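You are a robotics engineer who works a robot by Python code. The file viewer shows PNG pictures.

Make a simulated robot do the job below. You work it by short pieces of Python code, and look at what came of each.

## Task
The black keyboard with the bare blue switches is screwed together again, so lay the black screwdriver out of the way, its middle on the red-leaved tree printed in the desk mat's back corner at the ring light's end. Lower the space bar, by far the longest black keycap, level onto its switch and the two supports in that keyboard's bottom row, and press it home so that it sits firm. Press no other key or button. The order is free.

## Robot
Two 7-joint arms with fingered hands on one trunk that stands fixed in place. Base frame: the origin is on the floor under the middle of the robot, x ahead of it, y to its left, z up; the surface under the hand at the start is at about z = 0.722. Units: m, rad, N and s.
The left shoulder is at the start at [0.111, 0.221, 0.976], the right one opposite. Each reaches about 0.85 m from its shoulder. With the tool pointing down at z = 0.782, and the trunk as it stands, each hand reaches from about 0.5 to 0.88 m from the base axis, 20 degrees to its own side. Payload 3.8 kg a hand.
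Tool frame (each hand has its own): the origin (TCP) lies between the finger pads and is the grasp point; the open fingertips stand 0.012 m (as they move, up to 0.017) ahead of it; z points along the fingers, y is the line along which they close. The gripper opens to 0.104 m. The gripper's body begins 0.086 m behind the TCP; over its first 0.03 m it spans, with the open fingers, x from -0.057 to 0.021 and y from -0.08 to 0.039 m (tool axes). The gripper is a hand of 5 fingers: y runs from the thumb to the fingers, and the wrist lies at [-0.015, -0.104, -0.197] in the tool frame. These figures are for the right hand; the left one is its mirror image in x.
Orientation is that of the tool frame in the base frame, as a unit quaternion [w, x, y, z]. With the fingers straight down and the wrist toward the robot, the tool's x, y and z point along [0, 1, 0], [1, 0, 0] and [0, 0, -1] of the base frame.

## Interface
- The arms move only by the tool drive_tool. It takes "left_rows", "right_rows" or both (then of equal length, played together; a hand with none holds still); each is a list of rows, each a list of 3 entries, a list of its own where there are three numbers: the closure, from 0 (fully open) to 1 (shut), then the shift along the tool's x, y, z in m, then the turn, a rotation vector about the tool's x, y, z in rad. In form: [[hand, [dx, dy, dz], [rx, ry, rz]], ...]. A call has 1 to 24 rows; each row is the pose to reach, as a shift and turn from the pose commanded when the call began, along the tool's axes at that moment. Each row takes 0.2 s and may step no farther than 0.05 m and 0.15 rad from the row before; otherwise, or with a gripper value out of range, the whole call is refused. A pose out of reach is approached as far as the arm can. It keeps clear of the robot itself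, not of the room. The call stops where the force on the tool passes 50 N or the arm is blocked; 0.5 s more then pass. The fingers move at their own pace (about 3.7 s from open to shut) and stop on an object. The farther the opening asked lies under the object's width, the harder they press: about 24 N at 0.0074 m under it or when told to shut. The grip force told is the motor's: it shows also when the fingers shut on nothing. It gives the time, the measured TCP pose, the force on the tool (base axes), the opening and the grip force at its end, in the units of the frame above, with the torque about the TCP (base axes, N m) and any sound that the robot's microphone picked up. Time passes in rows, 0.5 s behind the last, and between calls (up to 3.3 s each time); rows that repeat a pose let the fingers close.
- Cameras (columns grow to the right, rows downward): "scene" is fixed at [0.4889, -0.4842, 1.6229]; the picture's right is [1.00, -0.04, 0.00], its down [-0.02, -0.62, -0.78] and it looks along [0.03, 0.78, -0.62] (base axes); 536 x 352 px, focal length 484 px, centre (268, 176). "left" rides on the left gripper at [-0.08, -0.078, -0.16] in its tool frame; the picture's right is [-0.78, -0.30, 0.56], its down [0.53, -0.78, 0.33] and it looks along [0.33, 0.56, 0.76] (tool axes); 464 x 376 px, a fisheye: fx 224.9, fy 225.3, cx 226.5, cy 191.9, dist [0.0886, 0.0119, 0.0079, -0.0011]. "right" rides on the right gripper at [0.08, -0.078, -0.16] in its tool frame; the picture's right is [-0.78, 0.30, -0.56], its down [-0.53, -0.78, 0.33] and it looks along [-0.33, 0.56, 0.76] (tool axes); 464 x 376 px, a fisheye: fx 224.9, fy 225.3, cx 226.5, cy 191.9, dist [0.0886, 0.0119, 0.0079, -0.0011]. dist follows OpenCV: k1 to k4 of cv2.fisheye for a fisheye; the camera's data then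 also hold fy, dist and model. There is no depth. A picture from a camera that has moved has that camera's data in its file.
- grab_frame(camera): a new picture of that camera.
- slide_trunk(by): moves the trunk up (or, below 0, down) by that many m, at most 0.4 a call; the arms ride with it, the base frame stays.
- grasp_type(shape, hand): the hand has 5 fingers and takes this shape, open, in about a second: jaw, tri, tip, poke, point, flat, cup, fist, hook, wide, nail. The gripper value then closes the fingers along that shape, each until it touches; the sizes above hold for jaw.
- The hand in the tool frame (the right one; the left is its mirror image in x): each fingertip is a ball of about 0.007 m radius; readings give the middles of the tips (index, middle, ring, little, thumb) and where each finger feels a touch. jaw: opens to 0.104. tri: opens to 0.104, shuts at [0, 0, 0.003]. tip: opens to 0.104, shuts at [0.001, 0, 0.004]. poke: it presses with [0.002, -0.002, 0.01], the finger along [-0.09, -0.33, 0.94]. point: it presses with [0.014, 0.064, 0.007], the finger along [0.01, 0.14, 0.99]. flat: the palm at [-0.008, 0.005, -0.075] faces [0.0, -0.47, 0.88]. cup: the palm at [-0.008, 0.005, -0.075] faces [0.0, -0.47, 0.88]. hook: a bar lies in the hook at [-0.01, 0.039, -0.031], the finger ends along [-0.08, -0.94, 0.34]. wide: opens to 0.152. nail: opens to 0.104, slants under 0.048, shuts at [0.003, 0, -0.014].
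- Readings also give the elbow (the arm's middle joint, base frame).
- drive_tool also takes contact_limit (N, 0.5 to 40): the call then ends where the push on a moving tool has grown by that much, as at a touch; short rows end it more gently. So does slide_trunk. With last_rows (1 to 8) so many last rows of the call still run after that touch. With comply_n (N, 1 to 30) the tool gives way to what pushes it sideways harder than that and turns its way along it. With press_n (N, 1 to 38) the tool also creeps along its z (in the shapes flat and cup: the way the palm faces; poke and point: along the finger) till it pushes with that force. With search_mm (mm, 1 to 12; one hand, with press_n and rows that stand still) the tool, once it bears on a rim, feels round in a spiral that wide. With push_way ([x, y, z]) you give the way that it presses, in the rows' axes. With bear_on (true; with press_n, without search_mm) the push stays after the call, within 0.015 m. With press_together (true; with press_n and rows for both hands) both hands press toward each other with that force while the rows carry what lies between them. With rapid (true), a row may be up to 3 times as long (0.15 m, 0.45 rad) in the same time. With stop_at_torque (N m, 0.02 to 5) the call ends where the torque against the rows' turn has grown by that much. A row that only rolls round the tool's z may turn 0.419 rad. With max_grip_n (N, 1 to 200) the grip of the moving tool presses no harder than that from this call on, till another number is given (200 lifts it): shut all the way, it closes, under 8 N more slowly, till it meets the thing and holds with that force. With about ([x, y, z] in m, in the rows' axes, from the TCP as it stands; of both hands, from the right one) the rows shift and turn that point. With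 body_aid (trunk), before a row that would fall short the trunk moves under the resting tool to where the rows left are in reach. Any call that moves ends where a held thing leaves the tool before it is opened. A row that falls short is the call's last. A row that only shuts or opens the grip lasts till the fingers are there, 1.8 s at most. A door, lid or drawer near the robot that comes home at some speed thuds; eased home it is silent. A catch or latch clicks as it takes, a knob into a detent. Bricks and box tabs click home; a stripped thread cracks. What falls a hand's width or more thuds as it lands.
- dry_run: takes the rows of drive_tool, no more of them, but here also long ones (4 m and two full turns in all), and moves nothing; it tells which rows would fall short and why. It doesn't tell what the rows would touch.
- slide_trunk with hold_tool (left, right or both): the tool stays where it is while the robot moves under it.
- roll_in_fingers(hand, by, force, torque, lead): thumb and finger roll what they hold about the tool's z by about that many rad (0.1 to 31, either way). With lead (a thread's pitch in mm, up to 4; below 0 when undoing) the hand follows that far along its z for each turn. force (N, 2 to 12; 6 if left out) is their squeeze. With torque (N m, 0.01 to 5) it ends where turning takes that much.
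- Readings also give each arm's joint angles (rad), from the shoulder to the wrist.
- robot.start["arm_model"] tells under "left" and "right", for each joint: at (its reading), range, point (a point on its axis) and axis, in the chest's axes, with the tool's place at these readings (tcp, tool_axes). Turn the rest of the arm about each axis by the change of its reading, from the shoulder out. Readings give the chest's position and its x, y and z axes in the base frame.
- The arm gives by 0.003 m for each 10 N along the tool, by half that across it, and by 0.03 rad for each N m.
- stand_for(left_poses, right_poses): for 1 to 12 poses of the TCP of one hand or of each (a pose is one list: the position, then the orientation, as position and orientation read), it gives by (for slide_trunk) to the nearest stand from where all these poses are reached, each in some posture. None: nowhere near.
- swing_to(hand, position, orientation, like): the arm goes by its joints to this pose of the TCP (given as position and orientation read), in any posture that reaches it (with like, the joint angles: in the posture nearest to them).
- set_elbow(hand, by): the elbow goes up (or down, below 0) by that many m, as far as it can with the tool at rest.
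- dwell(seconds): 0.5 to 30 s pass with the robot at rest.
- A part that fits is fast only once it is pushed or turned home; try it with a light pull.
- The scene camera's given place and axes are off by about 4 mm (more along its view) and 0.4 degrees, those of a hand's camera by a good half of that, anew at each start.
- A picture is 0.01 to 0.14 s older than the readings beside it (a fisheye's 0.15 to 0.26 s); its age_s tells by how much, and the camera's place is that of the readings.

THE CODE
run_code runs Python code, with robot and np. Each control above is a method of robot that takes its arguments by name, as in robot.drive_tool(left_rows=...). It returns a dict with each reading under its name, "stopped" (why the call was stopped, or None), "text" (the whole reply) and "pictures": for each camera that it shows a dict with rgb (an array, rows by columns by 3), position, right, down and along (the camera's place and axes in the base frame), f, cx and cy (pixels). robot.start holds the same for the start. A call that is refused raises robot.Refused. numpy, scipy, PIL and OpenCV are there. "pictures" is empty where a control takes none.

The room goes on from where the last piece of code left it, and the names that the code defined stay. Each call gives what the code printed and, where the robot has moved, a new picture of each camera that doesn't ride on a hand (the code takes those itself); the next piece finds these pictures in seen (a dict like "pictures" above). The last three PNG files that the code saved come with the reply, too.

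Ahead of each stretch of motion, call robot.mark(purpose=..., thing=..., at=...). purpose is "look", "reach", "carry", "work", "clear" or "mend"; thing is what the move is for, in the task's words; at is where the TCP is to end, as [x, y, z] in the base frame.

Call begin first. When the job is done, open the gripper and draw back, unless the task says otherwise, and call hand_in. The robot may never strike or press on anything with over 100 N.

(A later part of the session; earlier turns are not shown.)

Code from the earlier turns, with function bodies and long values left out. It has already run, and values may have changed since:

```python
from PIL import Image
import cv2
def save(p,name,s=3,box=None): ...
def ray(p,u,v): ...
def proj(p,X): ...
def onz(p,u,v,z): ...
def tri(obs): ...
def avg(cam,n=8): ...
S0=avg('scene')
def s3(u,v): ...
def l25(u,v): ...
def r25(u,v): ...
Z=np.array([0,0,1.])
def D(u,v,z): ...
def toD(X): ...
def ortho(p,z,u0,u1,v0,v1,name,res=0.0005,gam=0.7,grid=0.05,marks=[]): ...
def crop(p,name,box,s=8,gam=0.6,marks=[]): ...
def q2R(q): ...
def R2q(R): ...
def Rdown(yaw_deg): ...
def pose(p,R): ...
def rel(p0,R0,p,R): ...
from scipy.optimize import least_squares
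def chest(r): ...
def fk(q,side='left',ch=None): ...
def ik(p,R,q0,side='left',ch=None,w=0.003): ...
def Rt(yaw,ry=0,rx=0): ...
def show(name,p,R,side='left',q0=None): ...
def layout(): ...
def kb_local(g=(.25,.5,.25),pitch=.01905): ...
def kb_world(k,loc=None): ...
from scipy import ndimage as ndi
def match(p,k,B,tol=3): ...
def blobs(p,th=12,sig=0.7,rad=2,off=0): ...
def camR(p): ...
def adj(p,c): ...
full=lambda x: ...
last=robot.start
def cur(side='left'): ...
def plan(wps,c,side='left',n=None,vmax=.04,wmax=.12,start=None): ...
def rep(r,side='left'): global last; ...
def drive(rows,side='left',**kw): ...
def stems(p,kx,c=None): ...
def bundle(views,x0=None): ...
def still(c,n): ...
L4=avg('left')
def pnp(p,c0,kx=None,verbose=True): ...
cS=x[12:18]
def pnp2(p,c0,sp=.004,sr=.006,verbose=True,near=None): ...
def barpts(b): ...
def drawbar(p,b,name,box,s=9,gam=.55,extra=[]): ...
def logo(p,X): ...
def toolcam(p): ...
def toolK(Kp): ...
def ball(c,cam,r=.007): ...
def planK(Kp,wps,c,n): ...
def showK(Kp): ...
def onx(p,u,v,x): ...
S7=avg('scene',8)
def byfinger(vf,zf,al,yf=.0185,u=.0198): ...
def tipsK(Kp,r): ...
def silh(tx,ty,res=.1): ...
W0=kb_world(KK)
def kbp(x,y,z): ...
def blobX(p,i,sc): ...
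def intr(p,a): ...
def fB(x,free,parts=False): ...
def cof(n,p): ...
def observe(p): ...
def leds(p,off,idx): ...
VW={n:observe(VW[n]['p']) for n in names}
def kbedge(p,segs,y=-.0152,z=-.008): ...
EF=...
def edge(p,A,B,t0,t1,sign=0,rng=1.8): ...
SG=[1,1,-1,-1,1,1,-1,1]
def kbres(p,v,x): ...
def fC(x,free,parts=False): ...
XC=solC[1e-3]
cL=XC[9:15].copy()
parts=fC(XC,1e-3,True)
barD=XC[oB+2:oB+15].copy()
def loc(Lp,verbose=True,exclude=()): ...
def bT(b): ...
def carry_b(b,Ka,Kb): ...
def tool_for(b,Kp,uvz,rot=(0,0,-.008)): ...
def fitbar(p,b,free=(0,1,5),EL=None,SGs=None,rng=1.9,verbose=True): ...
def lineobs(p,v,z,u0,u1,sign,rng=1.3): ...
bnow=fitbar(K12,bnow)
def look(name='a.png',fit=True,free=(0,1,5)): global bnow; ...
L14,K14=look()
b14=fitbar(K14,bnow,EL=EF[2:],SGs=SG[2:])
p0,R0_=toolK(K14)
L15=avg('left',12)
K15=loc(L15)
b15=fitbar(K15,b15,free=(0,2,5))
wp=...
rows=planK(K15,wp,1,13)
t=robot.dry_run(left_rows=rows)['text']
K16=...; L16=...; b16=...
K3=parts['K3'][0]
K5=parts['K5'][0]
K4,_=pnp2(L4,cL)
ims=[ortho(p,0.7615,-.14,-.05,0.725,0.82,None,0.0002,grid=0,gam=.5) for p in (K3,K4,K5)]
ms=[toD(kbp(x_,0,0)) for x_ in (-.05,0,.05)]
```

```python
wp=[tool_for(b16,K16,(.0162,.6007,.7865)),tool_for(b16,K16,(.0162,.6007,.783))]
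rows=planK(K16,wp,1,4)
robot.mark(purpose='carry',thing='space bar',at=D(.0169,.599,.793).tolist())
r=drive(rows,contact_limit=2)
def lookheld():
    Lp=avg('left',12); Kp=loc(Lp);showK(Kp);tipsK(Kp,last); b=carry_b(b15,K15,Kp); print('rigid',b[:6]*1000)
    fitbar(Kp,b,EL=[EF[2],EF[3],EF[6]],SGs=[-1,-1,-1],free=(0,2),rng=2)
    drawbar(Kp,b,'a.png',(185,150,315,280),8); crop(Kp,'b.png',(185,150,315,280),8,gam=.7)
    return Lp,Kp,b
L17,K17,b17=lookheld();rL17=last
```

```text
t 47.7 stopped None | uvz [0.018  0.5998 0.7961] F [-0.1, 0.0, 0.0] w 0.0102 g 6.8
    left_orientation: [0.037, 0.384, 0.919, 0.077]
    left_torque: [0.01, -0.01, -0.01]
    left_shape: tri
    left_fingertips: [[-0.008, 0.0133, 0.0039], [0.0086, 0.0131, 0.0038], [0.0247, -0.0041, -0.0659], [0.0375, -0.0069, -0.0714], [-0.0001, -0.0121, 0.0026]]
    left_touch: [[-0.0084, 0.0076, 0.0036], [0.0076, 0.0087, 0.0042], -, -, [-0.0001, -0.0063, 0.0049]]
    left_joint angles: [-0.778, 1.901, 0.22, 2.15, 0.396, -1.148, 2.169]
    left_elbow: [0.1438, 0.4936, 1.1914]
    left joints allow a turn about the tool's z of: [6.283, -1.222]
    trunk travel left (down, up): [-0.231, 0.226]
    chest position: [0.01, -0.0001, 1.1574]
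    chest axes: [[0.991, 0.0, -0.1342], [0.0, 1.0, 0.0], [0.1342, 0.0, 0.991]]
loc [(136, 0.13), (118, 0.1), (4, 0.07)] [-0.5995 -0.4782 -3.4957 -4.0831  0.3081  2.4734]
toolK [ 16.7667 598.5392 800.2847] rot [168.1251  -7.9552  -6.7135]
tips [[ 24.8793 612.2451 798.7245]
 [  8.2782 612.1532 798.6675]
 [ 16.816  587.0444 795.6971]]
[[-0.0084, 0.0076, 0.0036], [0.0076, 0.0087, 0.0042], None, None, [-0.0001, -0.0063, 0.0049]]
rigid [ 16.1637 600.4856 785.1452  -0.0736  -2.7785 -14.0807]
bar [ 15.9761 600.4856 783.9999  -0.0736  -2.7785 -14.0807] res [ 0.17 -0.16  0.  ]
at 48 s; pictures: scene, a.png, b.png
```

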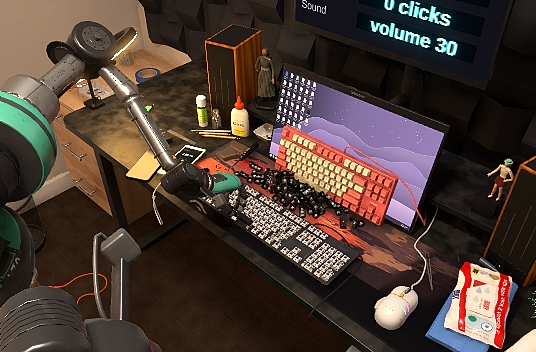

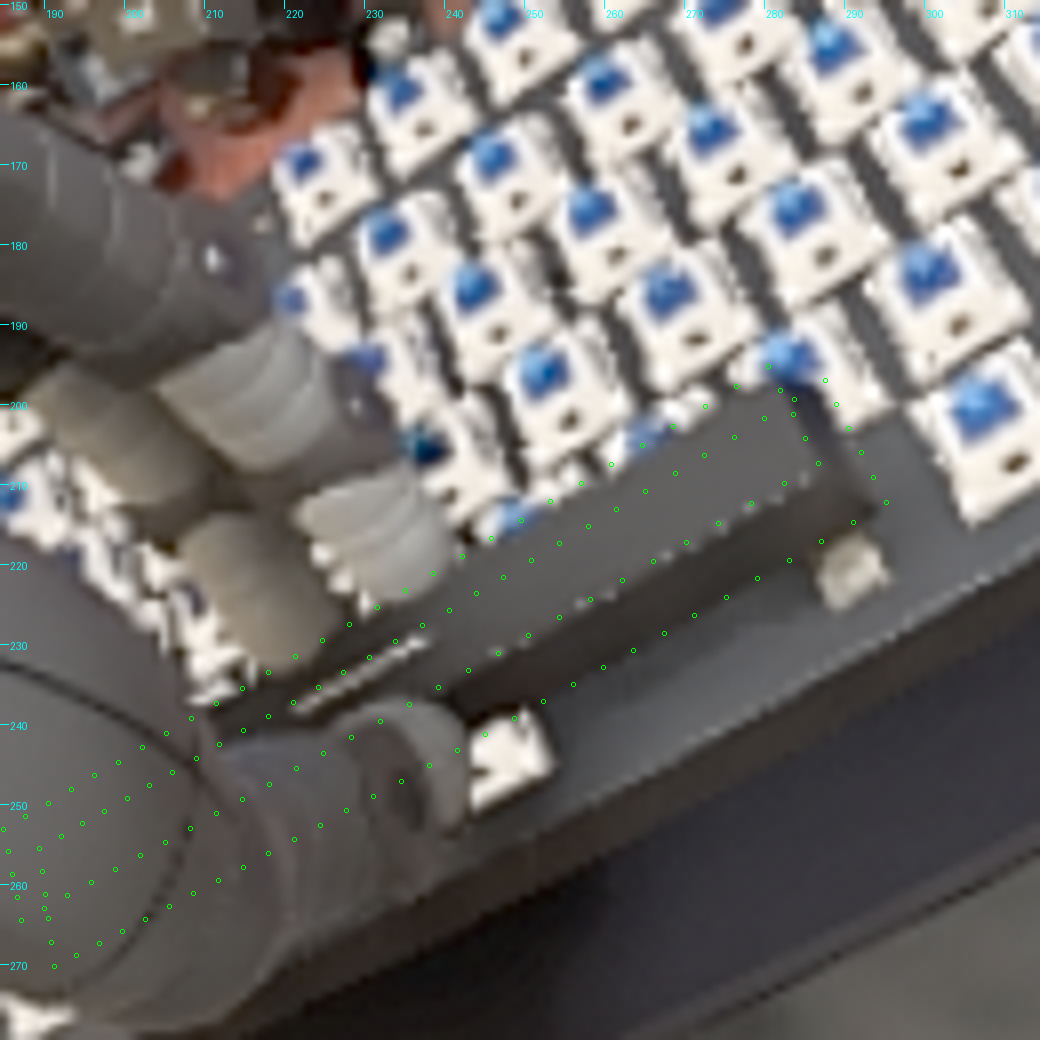

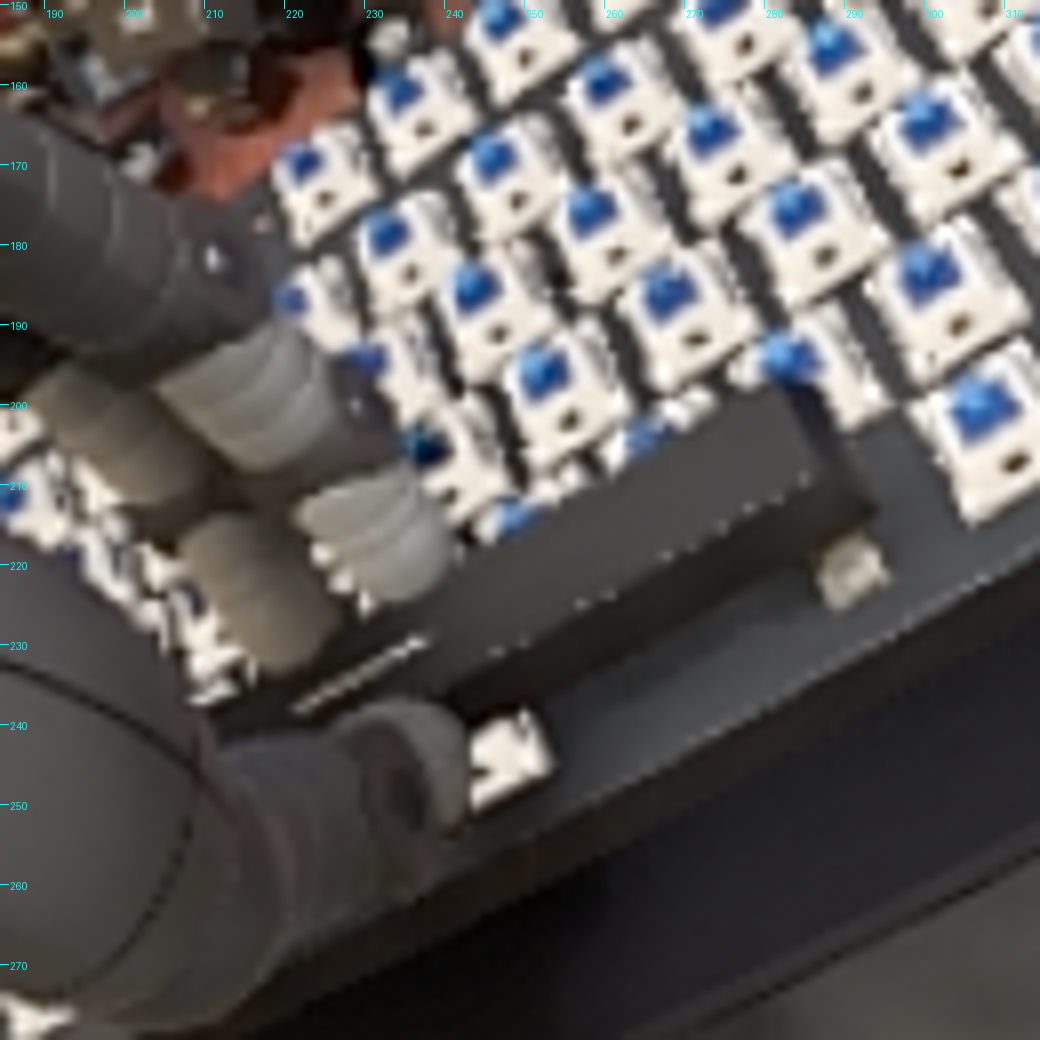

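```python
def strip(Kp,b,x0=-.025,x1=.066,y0=-.02,y1=.028,res=.00007,gam=.6):
    P_,R_=bT(b); xs=np.arange(x0,x1,res); ys=np.arange(y1,y0,-res); xx,yy=np.meshgrid(xs,ys)
    X=P_+np.stack([xx,yy,0*xx+.0085],-1)@R_.T; px=proj(Kp,X).astype(np.float32)
    im=cv2.remap(np.asarray(Kp['rgb'],np.float32),px[...,0],px[...,1],cv2.INTER_CUBIC); im=(np.clip(im/255,0,1)**gam*255).astype(np.uint8)
    for y in (-.0057,.0078): im[int((y1-y)/res),::12]=(0,255,0)
    return im
Image.fromarray(np.concatenate([strip(K,b,y0=-.017,y1=.012) for K,b in [(K15,b15),(K16,b16),(K17,b17)]],0)).save('a.png')
def shift(A,B,box):
    a=np.log(np.asarray(A['rgb'],float).mean(2)+10); b=np.log(np.asarray(B['rgb'],float).mean(2)+10)
    m=np.zeros(a.shape,np.uint8); cv2.fillPoly(m,[np.array(box,np.int32)],1); yy,xx=np.nonzero(m)
    def f(p): return p[2]*ndi.map_coordinates(b,[yy+p[1],xx+p[0]],order=3)+p[3]+p[4]*(xx-xx.mean())+p[5]*(yy-yy.mean())-a[yy,xx]
    s=least_squares(f,[0,0,1,0,0,0],diff_step=None); return s.x[:2],np.std(s.fun)
for nm,box in [('logo',[(219,237),(237,226),(240,230),(222,240)]),('idx',[(210,198),(220,192),(230,204),(234,214),(226,217)]),('mid',[(196,204),(205,200),(221,215),(212,222)])]:
    print(nm,[shift(L15,B,box) for B in (L14,L16,L17)])
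for K,b in [(K15,b15),(K16,b16),(K17,b17)]:
    Pp=barpts(b); print([round(float(edge(K,Pp['tFL'],Pp['tFR'],t,t+.12,sign=-1)[3]),2) for t in (.62,.73,.85)],'tR',round(edge(K,Pp['tFR'],Pp['tBR'],.1,.7,sign=-1)[3],2),'bR',round(edge(K,Pp['bFR'],Pp['bBR'],.08,.35,sign=1,rng=1.2)[3],2),'bF',[round(float(edge(K,Pp['bFL'],Pp['bFR'],t,t2,sign=1)[3]),2) for t,t2 in ((.58,.62),(.7,.88),(.93,.97))])
S17=avg('scene',16)
def locS(Sp):
    B=blobs(Sp,th=8,sig=.5,rad=1,off=12); c=cS.copy()
    for tol in (1.5,.7):
        p=adj(Sp,c); q=proj(p,blobX(p,np.arange(104),1.)); d=np.linalg.norm(q[:,None]-B[None],axis=2); i=np.nonzero(d.min(1)<tol)[0]; b=B[d.argmin(1)[i]]
        c=least_squares(lambda e:np.r_[(proj(adj(Sp,e),blobX(p,i,1.))-b).ravel()/.2,e[:3]/.004,e[3:]/.007],c,x_scale=.002,loss='soft_l1').x
    print(len(i),c*1000); return c
cSK=locS(S0); KS17=adj(S17,cSK); KS7=adj(S7,cSK)
drawbar(KS17,b17,'b.png',(205,185,270,240),16)
Image.fromarray(np.concatenate([strip(K,b,x0=-.015,x1=.076,y0=-.02,y1=.015) for K,b in [(KS7,barD),(KS17,b17)]],0)).save('c.png')
```

```text
logo [(array([-0.8523, -0.2947]), np.float64(0.16001489772457525)), (array([-0.1061, -0.0299]), np.float64(0.08267232803041473)), (array([-0.0919,  0.0305]), np.float64(0.0886822562288417))]
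idx [(array([-0.2833, -0.1709]), np.float64(0.06076600130388684)), (array([0.0005, 0.0225]), np.float64(0.02407543385890359)), (array([0.0322, 0.0263]), np.float64(0.04041600850112238))]
mid [(array([ 0.2084, -0.0189]), np.float64(0.08638962573030048)), (array([-0.0574,  0.0326]), np.float64(0.07889986033511028)), (array([0.1188, 0.0832]), np.float64(0.08069078133451361))]
[0.07, -0.05, 0.1] tR 0.05 bR -0.1 bF [-0.28, -0.08, 0.12]
[0.4, 0.22, 0.35] tR -0.08 bR -0.25 bF [-0.15, -0.0, 0.12]
[0.47, 0.7, 1.1] tR -0.0 bR -0.98 bF [-0.13, 0.6, 1.8]
80 [ 1.9173 -1.8182  1.5985 -6.6344 -0.253  10.4407]
at 48 s; pictures: a.png, b.png, c.png
```

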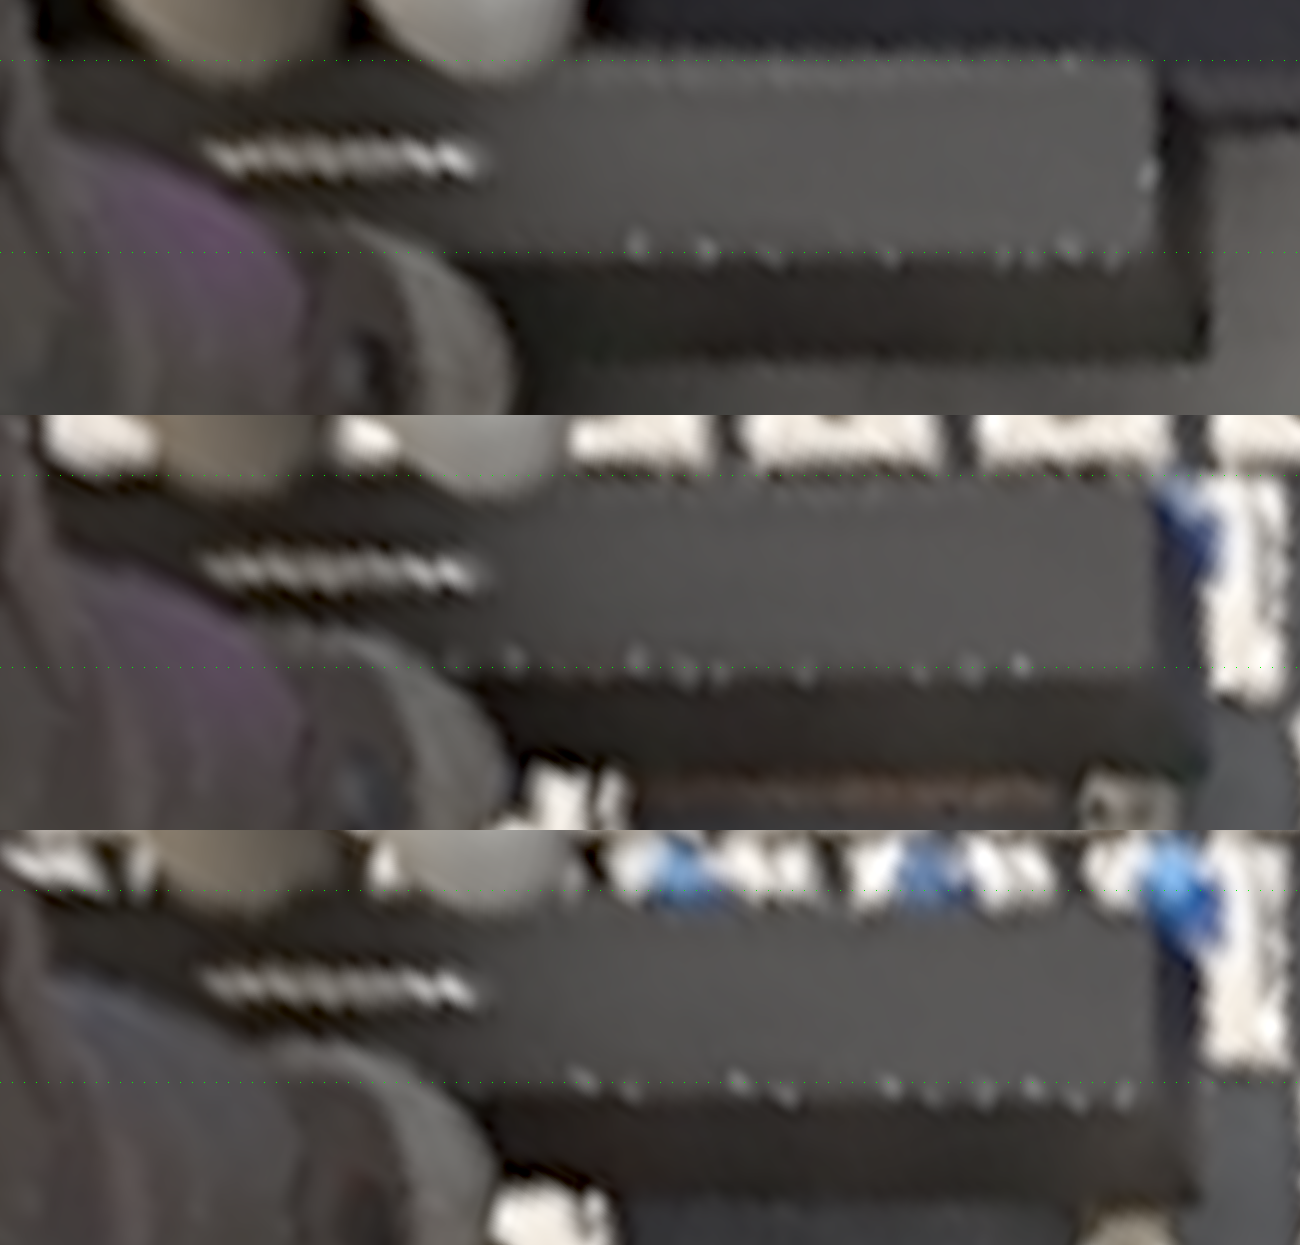

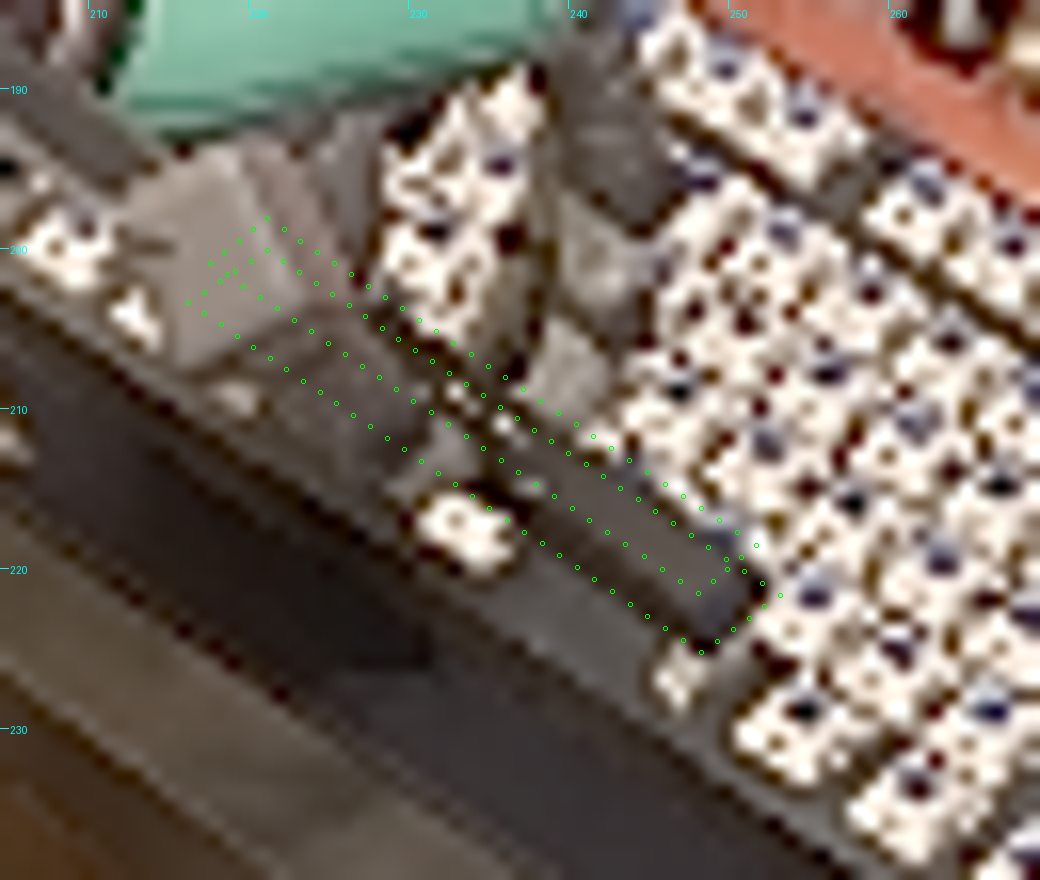

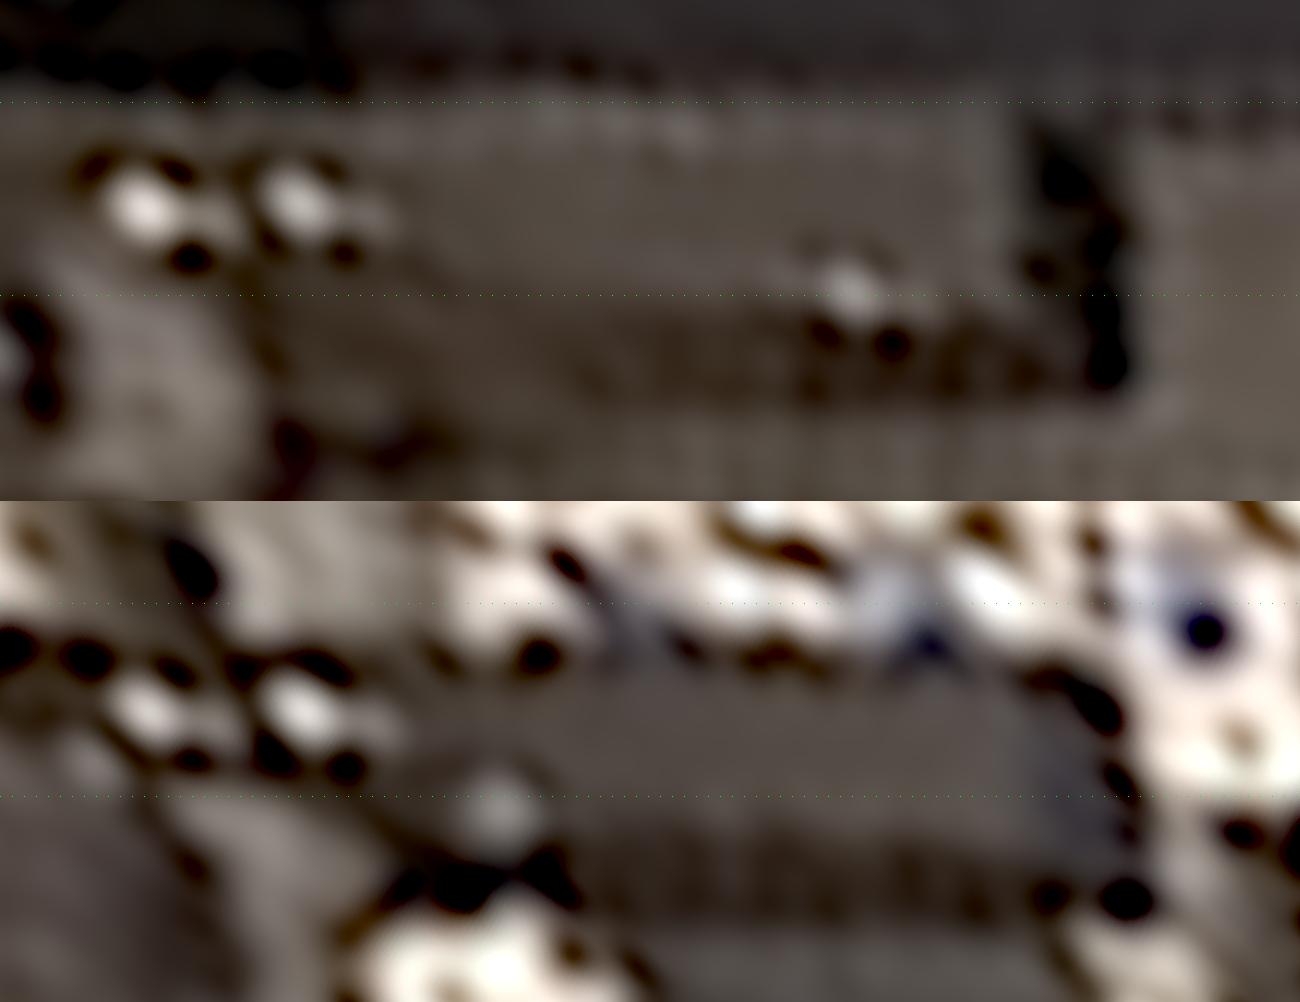

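```python
wp=[tool_for(b17,K17,(.0162,.6007,.7800),rot=(0,-.008,-.004))]
rows=planK(K17,wp,1,5)
robot.mark(purpose='carry',thing='space bar',at=D(.0169,.599,.791).tolist())
r=drive(rows,contact_limit=1.5)
L18,K18,b18=lookheld();rL18=last
def edgerep(K,b):
    Pp=barpts(b); print([round(float(edge(K,Pp['tFL'],Pp['tFR'],t,t+.12,sign=-1,rng=3)[3]),2) for t in (.62,.73,.85)],'tR',round(edge(K,Pp['tFR'],Pp['tBR'],.1,.7,sign=-1)[3],2),'logo',shift(L15,K,[(219,237),(237,226),(240,230),(222,240)]))
edgerep(K18,b18)
Image.fromarray(np.concatenate([strip(K,b,y0=-.017,y1=.012) for K,b in [(K15,b15),(K17,b17),(K18,b18)]],0)).save('c.png')
```

```text
t 49.0 stopped None | uvz [0.0168 0.5988 0.7906] F [0.0, -0.8, 0.4] w 0.0103 g 7.2
    left_orientation: [0.037, 0.381, 0.921, 0.077]
    left_torque: [-0.05, -0.02, 0.0]
    left_shape: tri
    left_fingertips: [[-0.008, 0.0133, 0.0039], [0.0086, 0.0131, 0.0038], [0.0247, -0.0041, -0.0659], [0.0375, -0.0069, -0.0714], [-0.0001, -0.0121, 0.0026]]
    left_touch: [[-0.008, 0.0085, 0.0043], [0.0078, 0.0073, 0.0043], -, -, [-0.0002, -0.0075, 0.006]]
    left_joint angles: [-0.815, 1.918, 0.239, 2.14, 0.393, -1.148, 2.197]
    left_elbow: [0.1479, 0.4924, 1.1898]
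    left joints allow a turn about the tool's z of: [6.283, -1.222]
    trunk travel left (down, up): [-0.231, 0.226]
    chest position: [0.01, -0.0004, 1.1574]
    chest axes: [[0.991, -0.0001, -0.1342], [0.0001, 1.0, 0.0002], [0.1342, -0.0002, 0.991]]
loc [(134, 0.15), (116, 0.11), (4, 0.08)] [-1.3367 -0.3764 -0.9257 -2.9714 -0.7361  0.4976]
toolK [ 15.9983 599.1787 793.42  ] rot [169.1762  -8.0833   2.1845]
tips [[ 23.9907 612.9574 791.8808]
 [  7.391  612.7187 791.8091]
 [ 16.1533 587.6894 788.8208]]
[[-0.008, 0.0085, 0.0043], [0.0078, 0.0073, 0.0043], None, None, [-0.0002, -0.0075, 0.006]]
rigid [ 15.3914 601.1351 778.282    0.9596  -3.6491  -5.2331]
bar [ 15.2282 601.1351 777.2806   0.9596  -3.6491  -5.2331] res [ 0.08 -0.07  0.  ]
[0.45, 0.77, 0.67] tR -0.0 logo (array([-0.0149,  0.0002]), np.float64(0.058681361977568895))
at 49 s; pictures: scene, a.png, b.png, c.png
```

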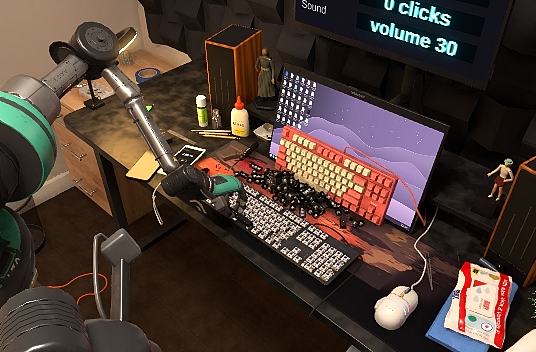

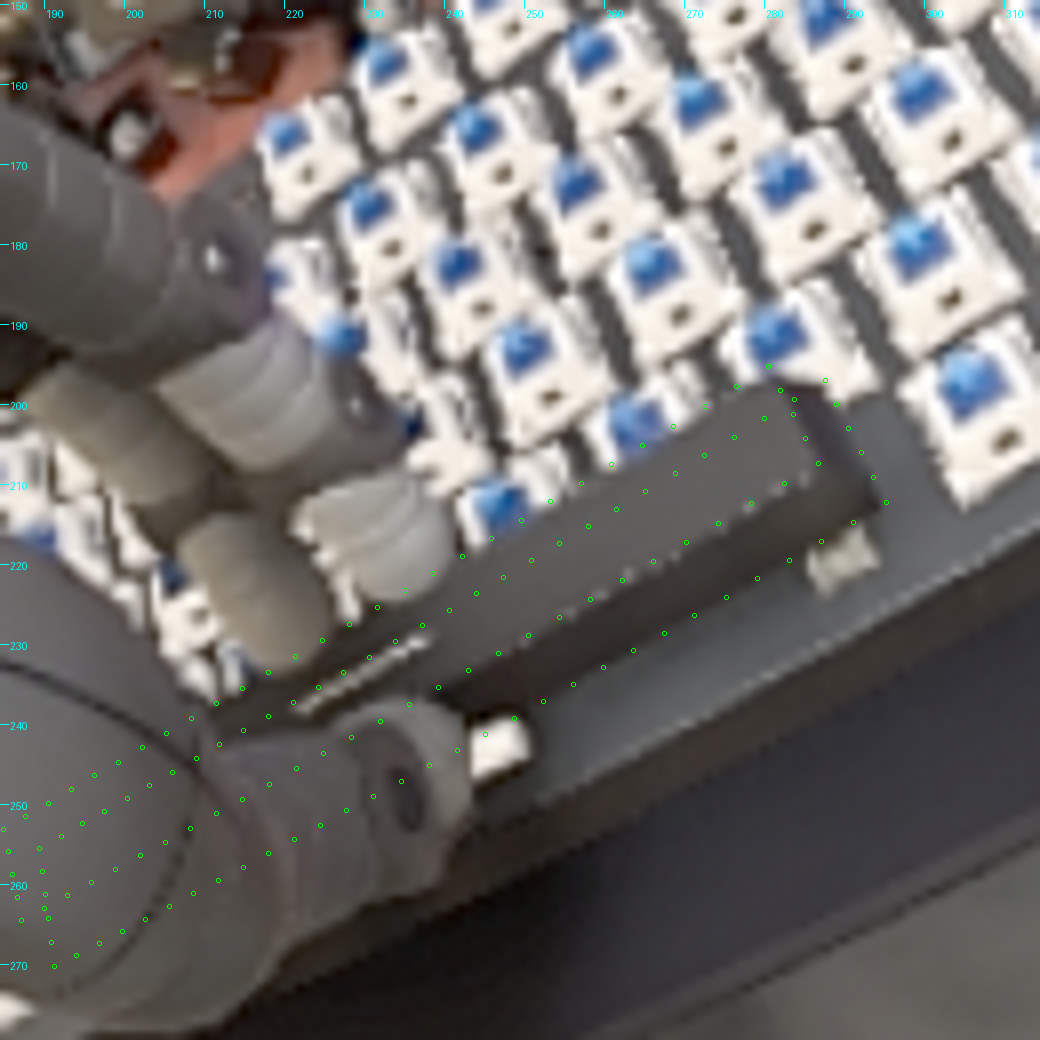

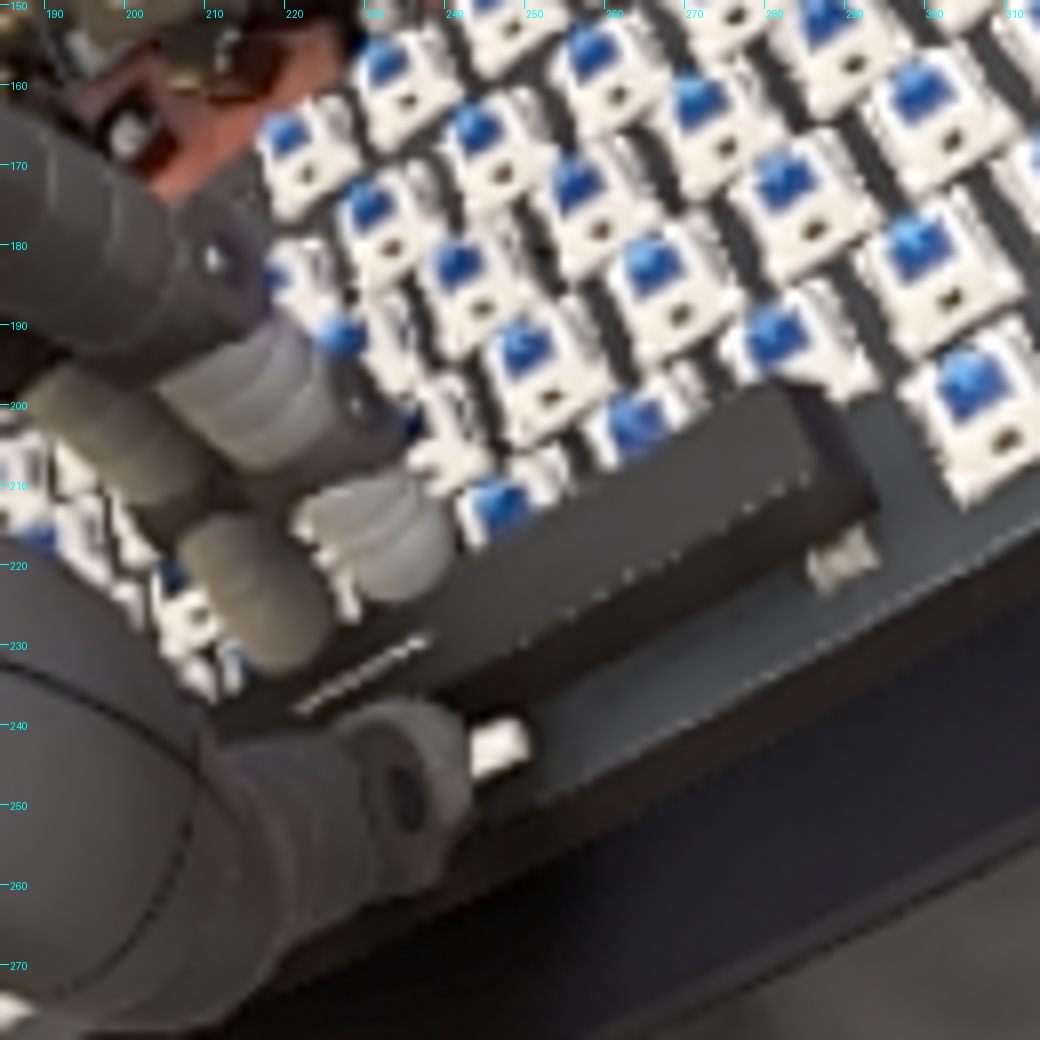

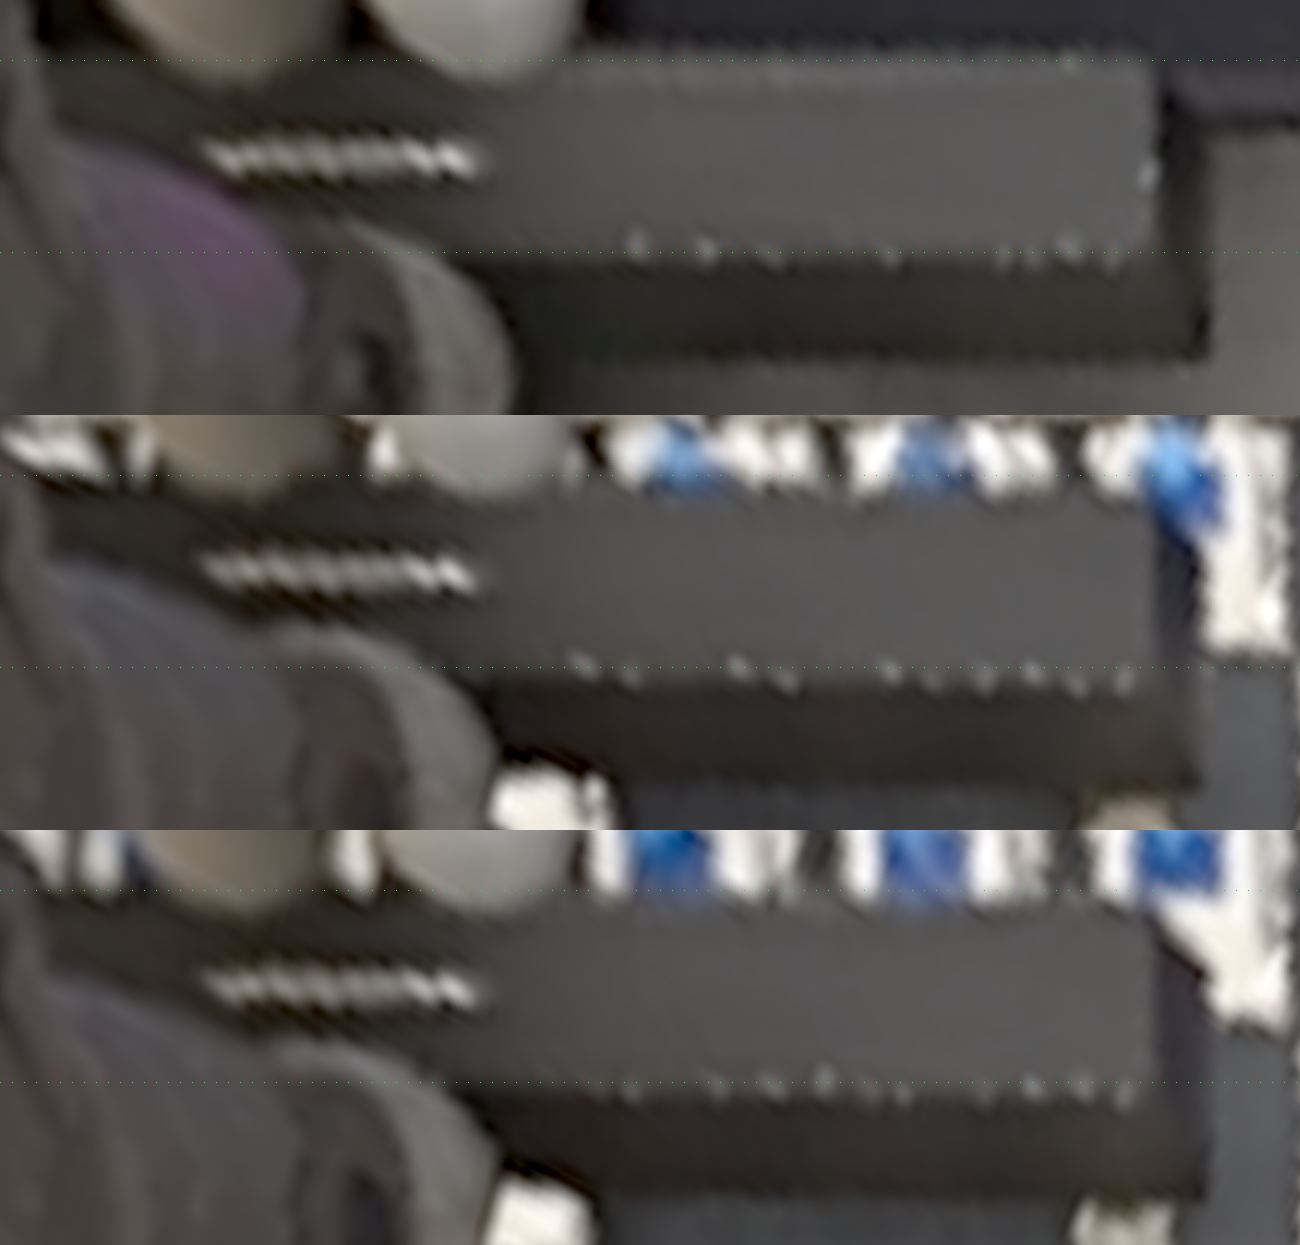

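```python
p0,R0_=toolK(K18)
rows=[[1]+rel(p0,R0_,p0+D(*d),R0_) for d in [(.0007,-.0004,0),(.0007,-.0004,-.0005),(.0007,-.0004,-.001),(.0007,-.0004,-.0015),(.0007,-.0004,-.0015),(.0007,-.0004,-.0015)]]
robot.mark(purpose='carry',thing='space bar',at=(cur()[0]+D(.0007,-.0004,-.0015)).tolist())
r=drive(rows,contact_limit=2)
L19,K19,b19=lookheld();rL19=last
edgerep(K19,b19)
Image.fromarray(np.concatenate([strip(K,b,y0=-.017,y1=.012) for K,b in [(K15,b15),(K18,b18),(K19,b19)]],0)).save('c.png')
```

```text
t 50.4 stopped None | uvz [0.0188 0.5998 0.7909] F [0.4, -0.1, -0.5] w 0.009 g 6.8
    left_orientation: [0.037, 0.381, 0.921, 0.077]
    left_mean force: [-0.94, 0.05, 0.33]
    left_torque: [-0.01, 0.02, 0.0]
    left_shape: tri
    left_fingertips: [[-0.008, 0.0133, 0.0039], [0.0092, 0.0138, 0.0056], [0.0247, -0.0041, -0.0659], [0.0375, -0.0069, -0.0714], [-0.0013, -0.0117, 0.0031]]
    left_touch: [[-0.0081, 0.0082, 0.0046], [0.0089, 0.0076, 0.0056], -, -, [-0.0001, -0.0072, 0.0053]]
    left_joint angles: [-0.827, 1.925, 0.246, 2.138, 0.394, -1.15, 2.206]
    left_elbow: [0.1536, 0.4938, 1.1889]
    left joints allow a turn about the tool's z of: [6.283, -1.222]
    trunk travel left (down, up): [-0.231, 0.226]
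    chest position: [0.0099, -0.0002, 1.1574]
    chest axes: [[0.991, 0.0, -0.1342], [0.0, 1.0, 0.0], [0.1342, 0.0, 0.991]]
loc [(134, 0.13), (116, 0.11), (4, 0.06)] [-0.3913 -1.1664 -0.851  -2.0185 -0.2305  1.2209]
toolK [ 17.19   598.9166 791.835 ] rot [168.6878  -7.9376   2.8695]
tips [[ 25.1727 612.7001 790.2884]
 [  7.9846 613.4408 788.5564]
 [ 18.555  587.9061 786.8255]]
[[-0.0081, 0.0082, 0.0046], [0.0089, 0.0076, 0.0056], None, None, [-0.0001, -0.0072, 0.0053]]
rigid [ 16.5804 600.8652 776.6961   0.4694  -3.5632  -4.5401]
bar [ 16.6945 600.8652 776.8885   0.4694  -3.5632  -4.5401] res [-0.19  0.18 -0.  ]
[0.07, -0.05, -0.43] tR 0.2 logo (array([0.2191, 0.0342]), np.float64(0.11107704115382076))
at 50 s; pictures: scene, a.png, b.png, c.png
```

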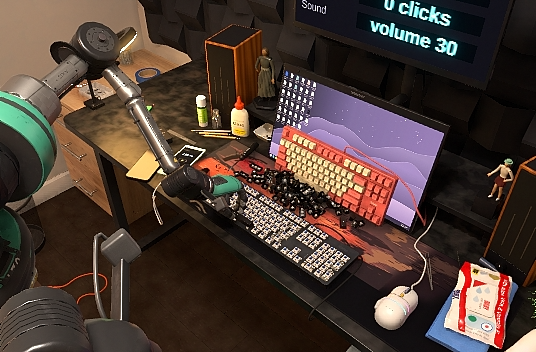

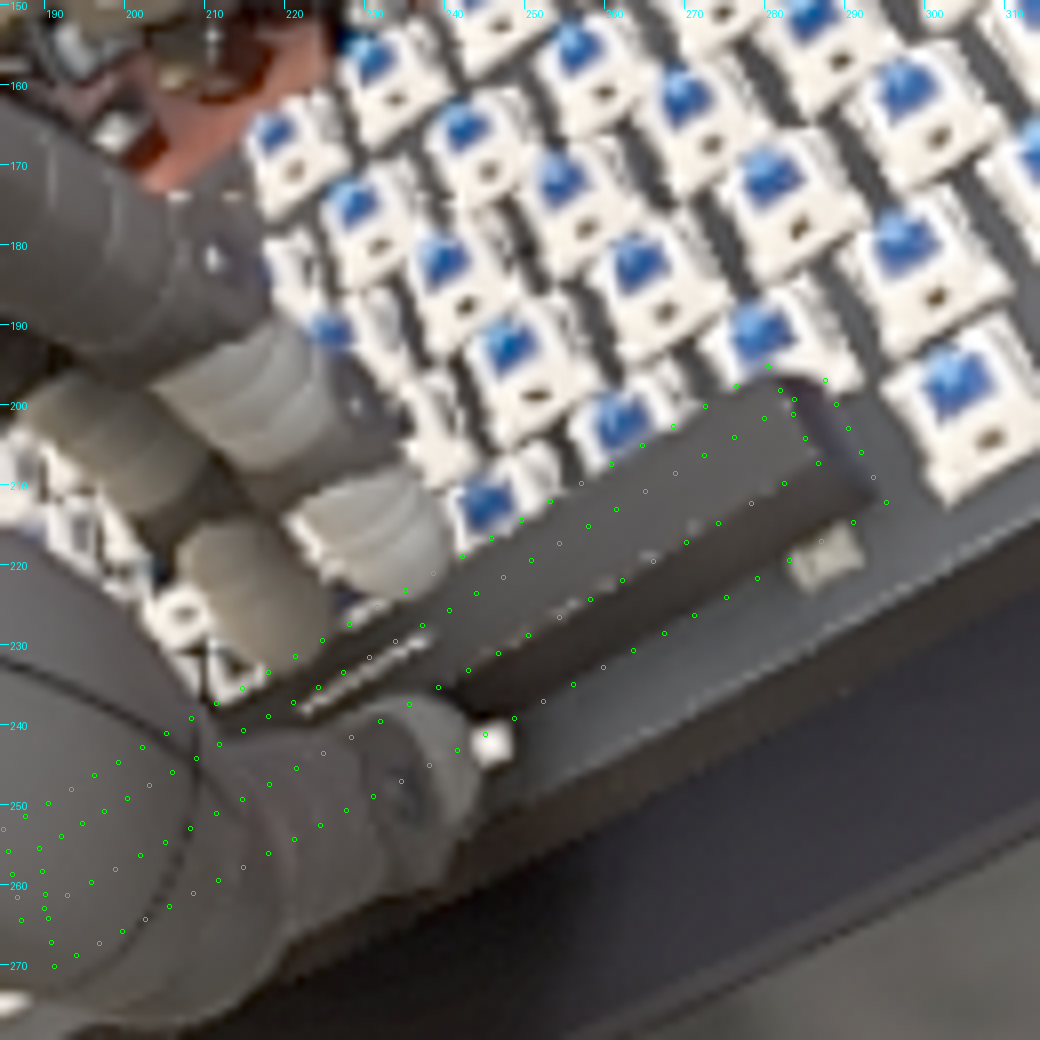

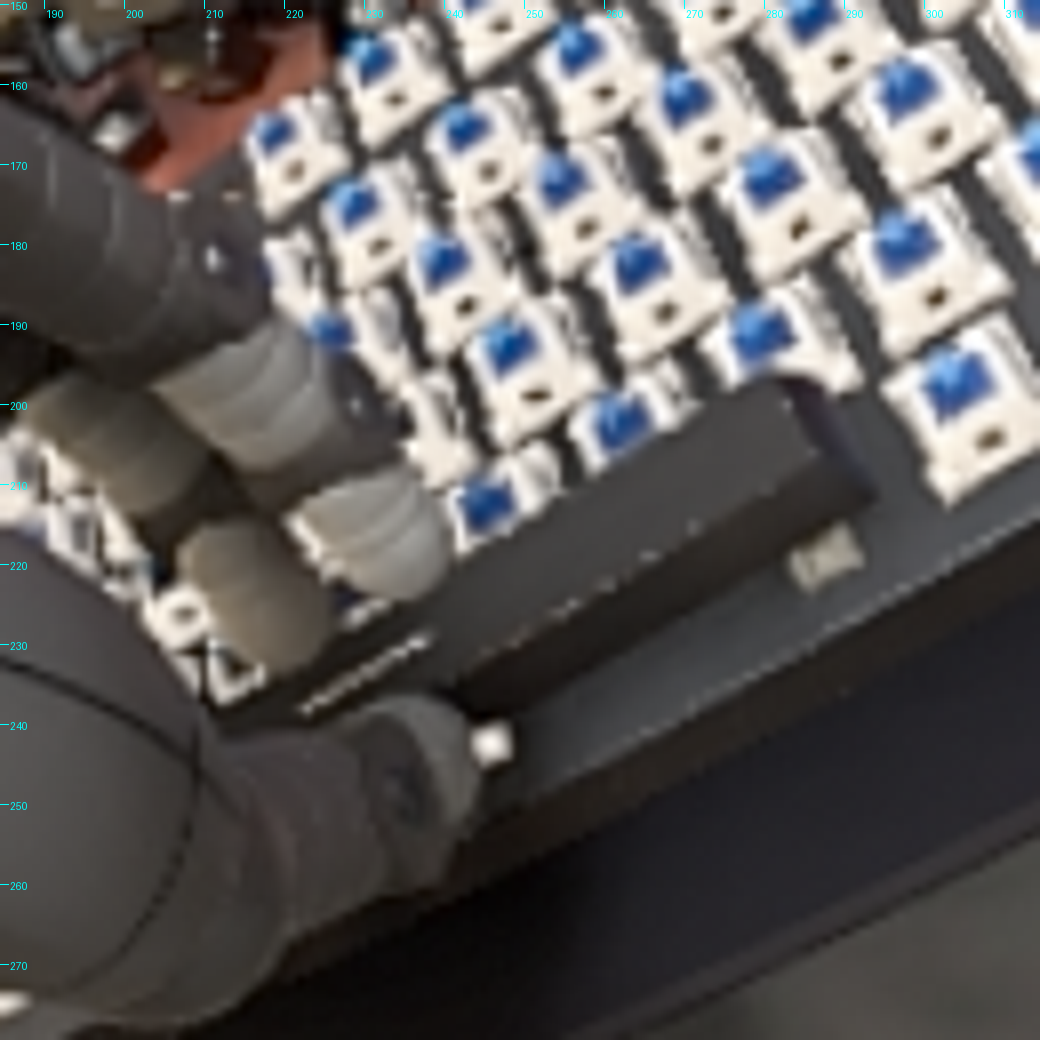

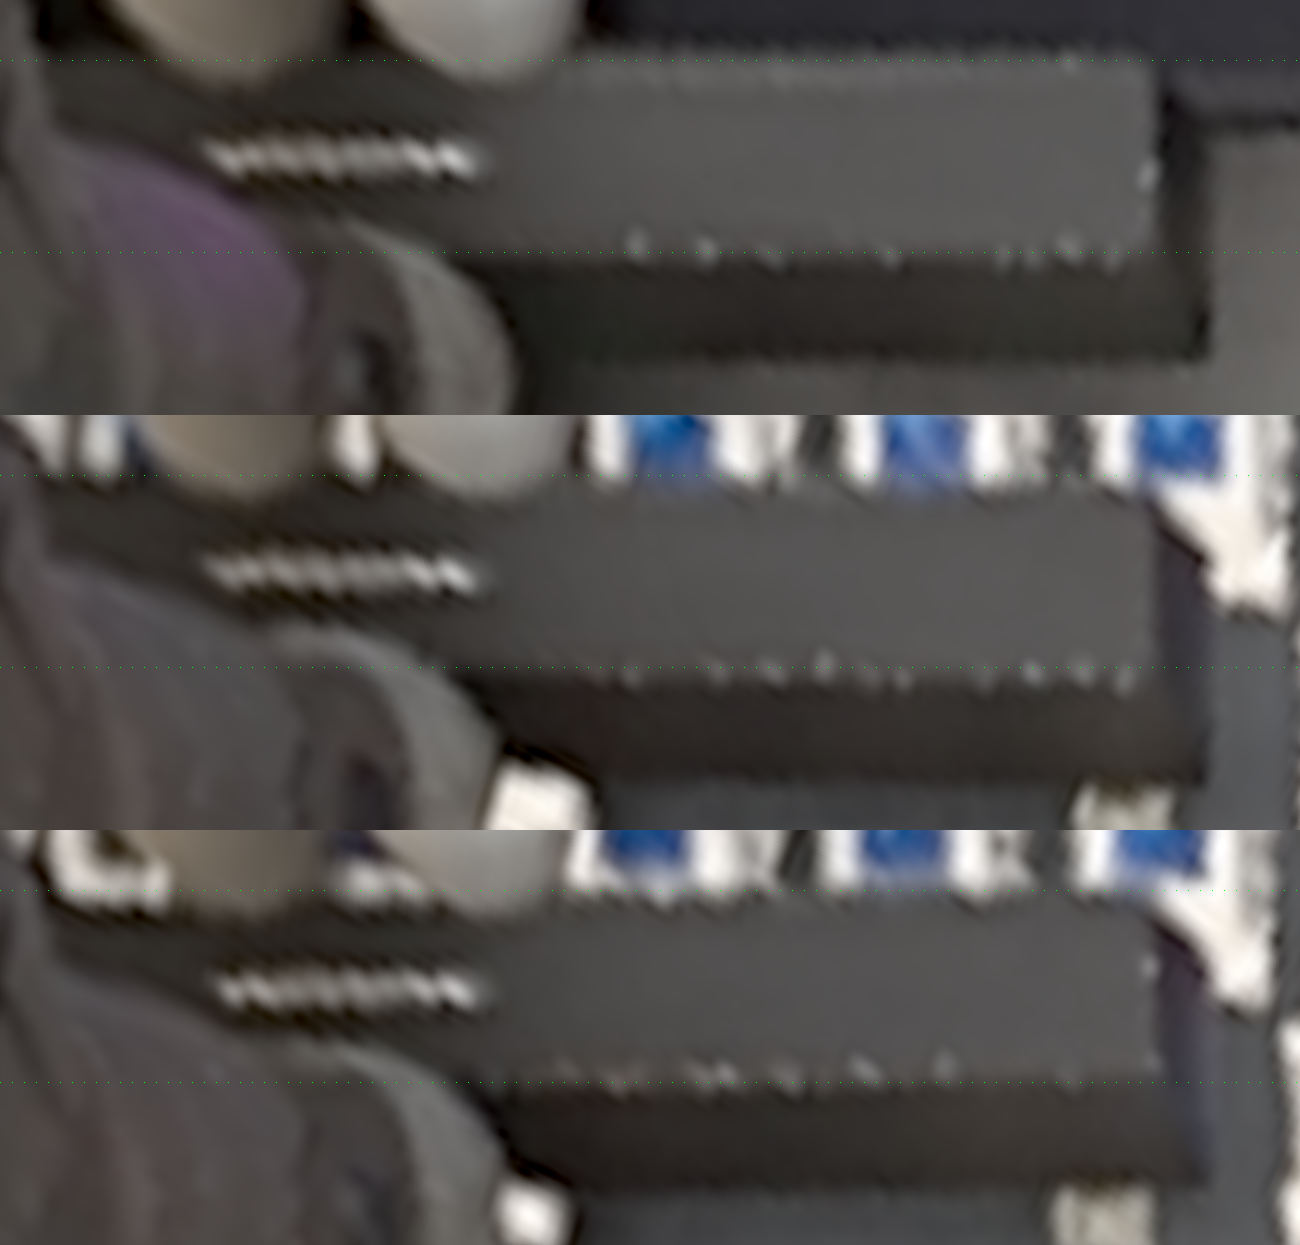

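```python
r=rep(robot.dwell(seconds=2))
L20,K20,b20=lookheld();edgerep(K20,b20)
for nm,box in [('idx',[(210,198),(220,192),(228,204),(231,212),(226,215)]),('mid',[(197,204),(205,200),(221,215),(212,220)])]:
    print(nm,[shift(L18,B,box) for B in (L19,L20)])
S20=avg('scene',16);KS20=adj(S20,cSK)
drawbar(KS20,b20,'c.png',(205,185,270,240),16)
```

```text
t 52.4 stopped None | uvz [0.0188 0.5998 0.7909] F [-0.7, -0.3, 0.0] w 0.0098 g 6.8
    left_orientation: [0.036, 0.38, 0.921, 0.078]
    left_mean force: [0.08, -0.11, 0.38]
    left_torque: [-0.02, 0.02, 0.0]
    left_shape: tri
    left_fingertips: [[-0.009, 0.0121, 0.0043], [0.0099, 0.0128, 0.0047], [0.0247, -0.0041, -0.0659], [0.0375, -0.0069, -0.0714], [0.0003, -0.0119, 0.003]]
    left_touch: [[-0.0089, 0.0074, 0.0054], [0.0082, 0.008, 0.0044], -, -, [0.0001, -0.0074, 0.005]]
    left_joint angles: [-0.827, 1.925, 0.246, 2.136, 0.394, -1.15, 2.206]
    left_elbow: [0.1536, 0.4938, 1.1889]
    trunk travel left (down, up): [-0.231, 0.226]
    chest position: [0.01, -0.0002, 1.1574]
    chest axes: [[0.991, 0.0, -0.1342], [0.0, 1.0, 0.0], [0.1342, 0.0, 0.991]]
loc [(132, 0.13), (116, 0.1), (4, 0.07)] [-0.1639 -1.138  -0.6832 -1.9598 -0.2352  1.2098]
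toolK [ 17.2898 598.9473 791.5679] rot [168.6148  -7.9446   2.9689]
tips [[ 26.2785 611.6179 789.4329]
 [  7.3798 612.3319 789.0019]
 [ 17.0559 587.719  786.6113]]
[[-0.0089, 0.0074, 0.0054], [0.0082, 0.008, 0.0044], None, None, [0.0001, -0.0074, 0.005]]
rigid [ 16.6802 600.8947 776.4289   0.3961  -3.5788  -4.442 ]
bar [ 16.5852 600.8947 774.9515   0.3961  -3.5788  -4.442 ] res [ 0.09 -0.09  0.  ]
[0.82, 1.0, 1.25] tR 0.2 logo (array([0.3604, 0.1109]), np.float64(0.14959225186678332))
idx [(array([ 0.0151, -0.0302]), np.float64(0.024180719285499176)), (array([ 0.465, -0.087]), np.float64(0.06315229964530385))]
mid [(array([-0.2218,  0.5132]), np.float64(0.11641461172967595)), (array([-0.0413, -0.1141]), np.float64(0.13976753017300775))]
at 52 s; pictures: scene, a.png, b.png, c.png
```

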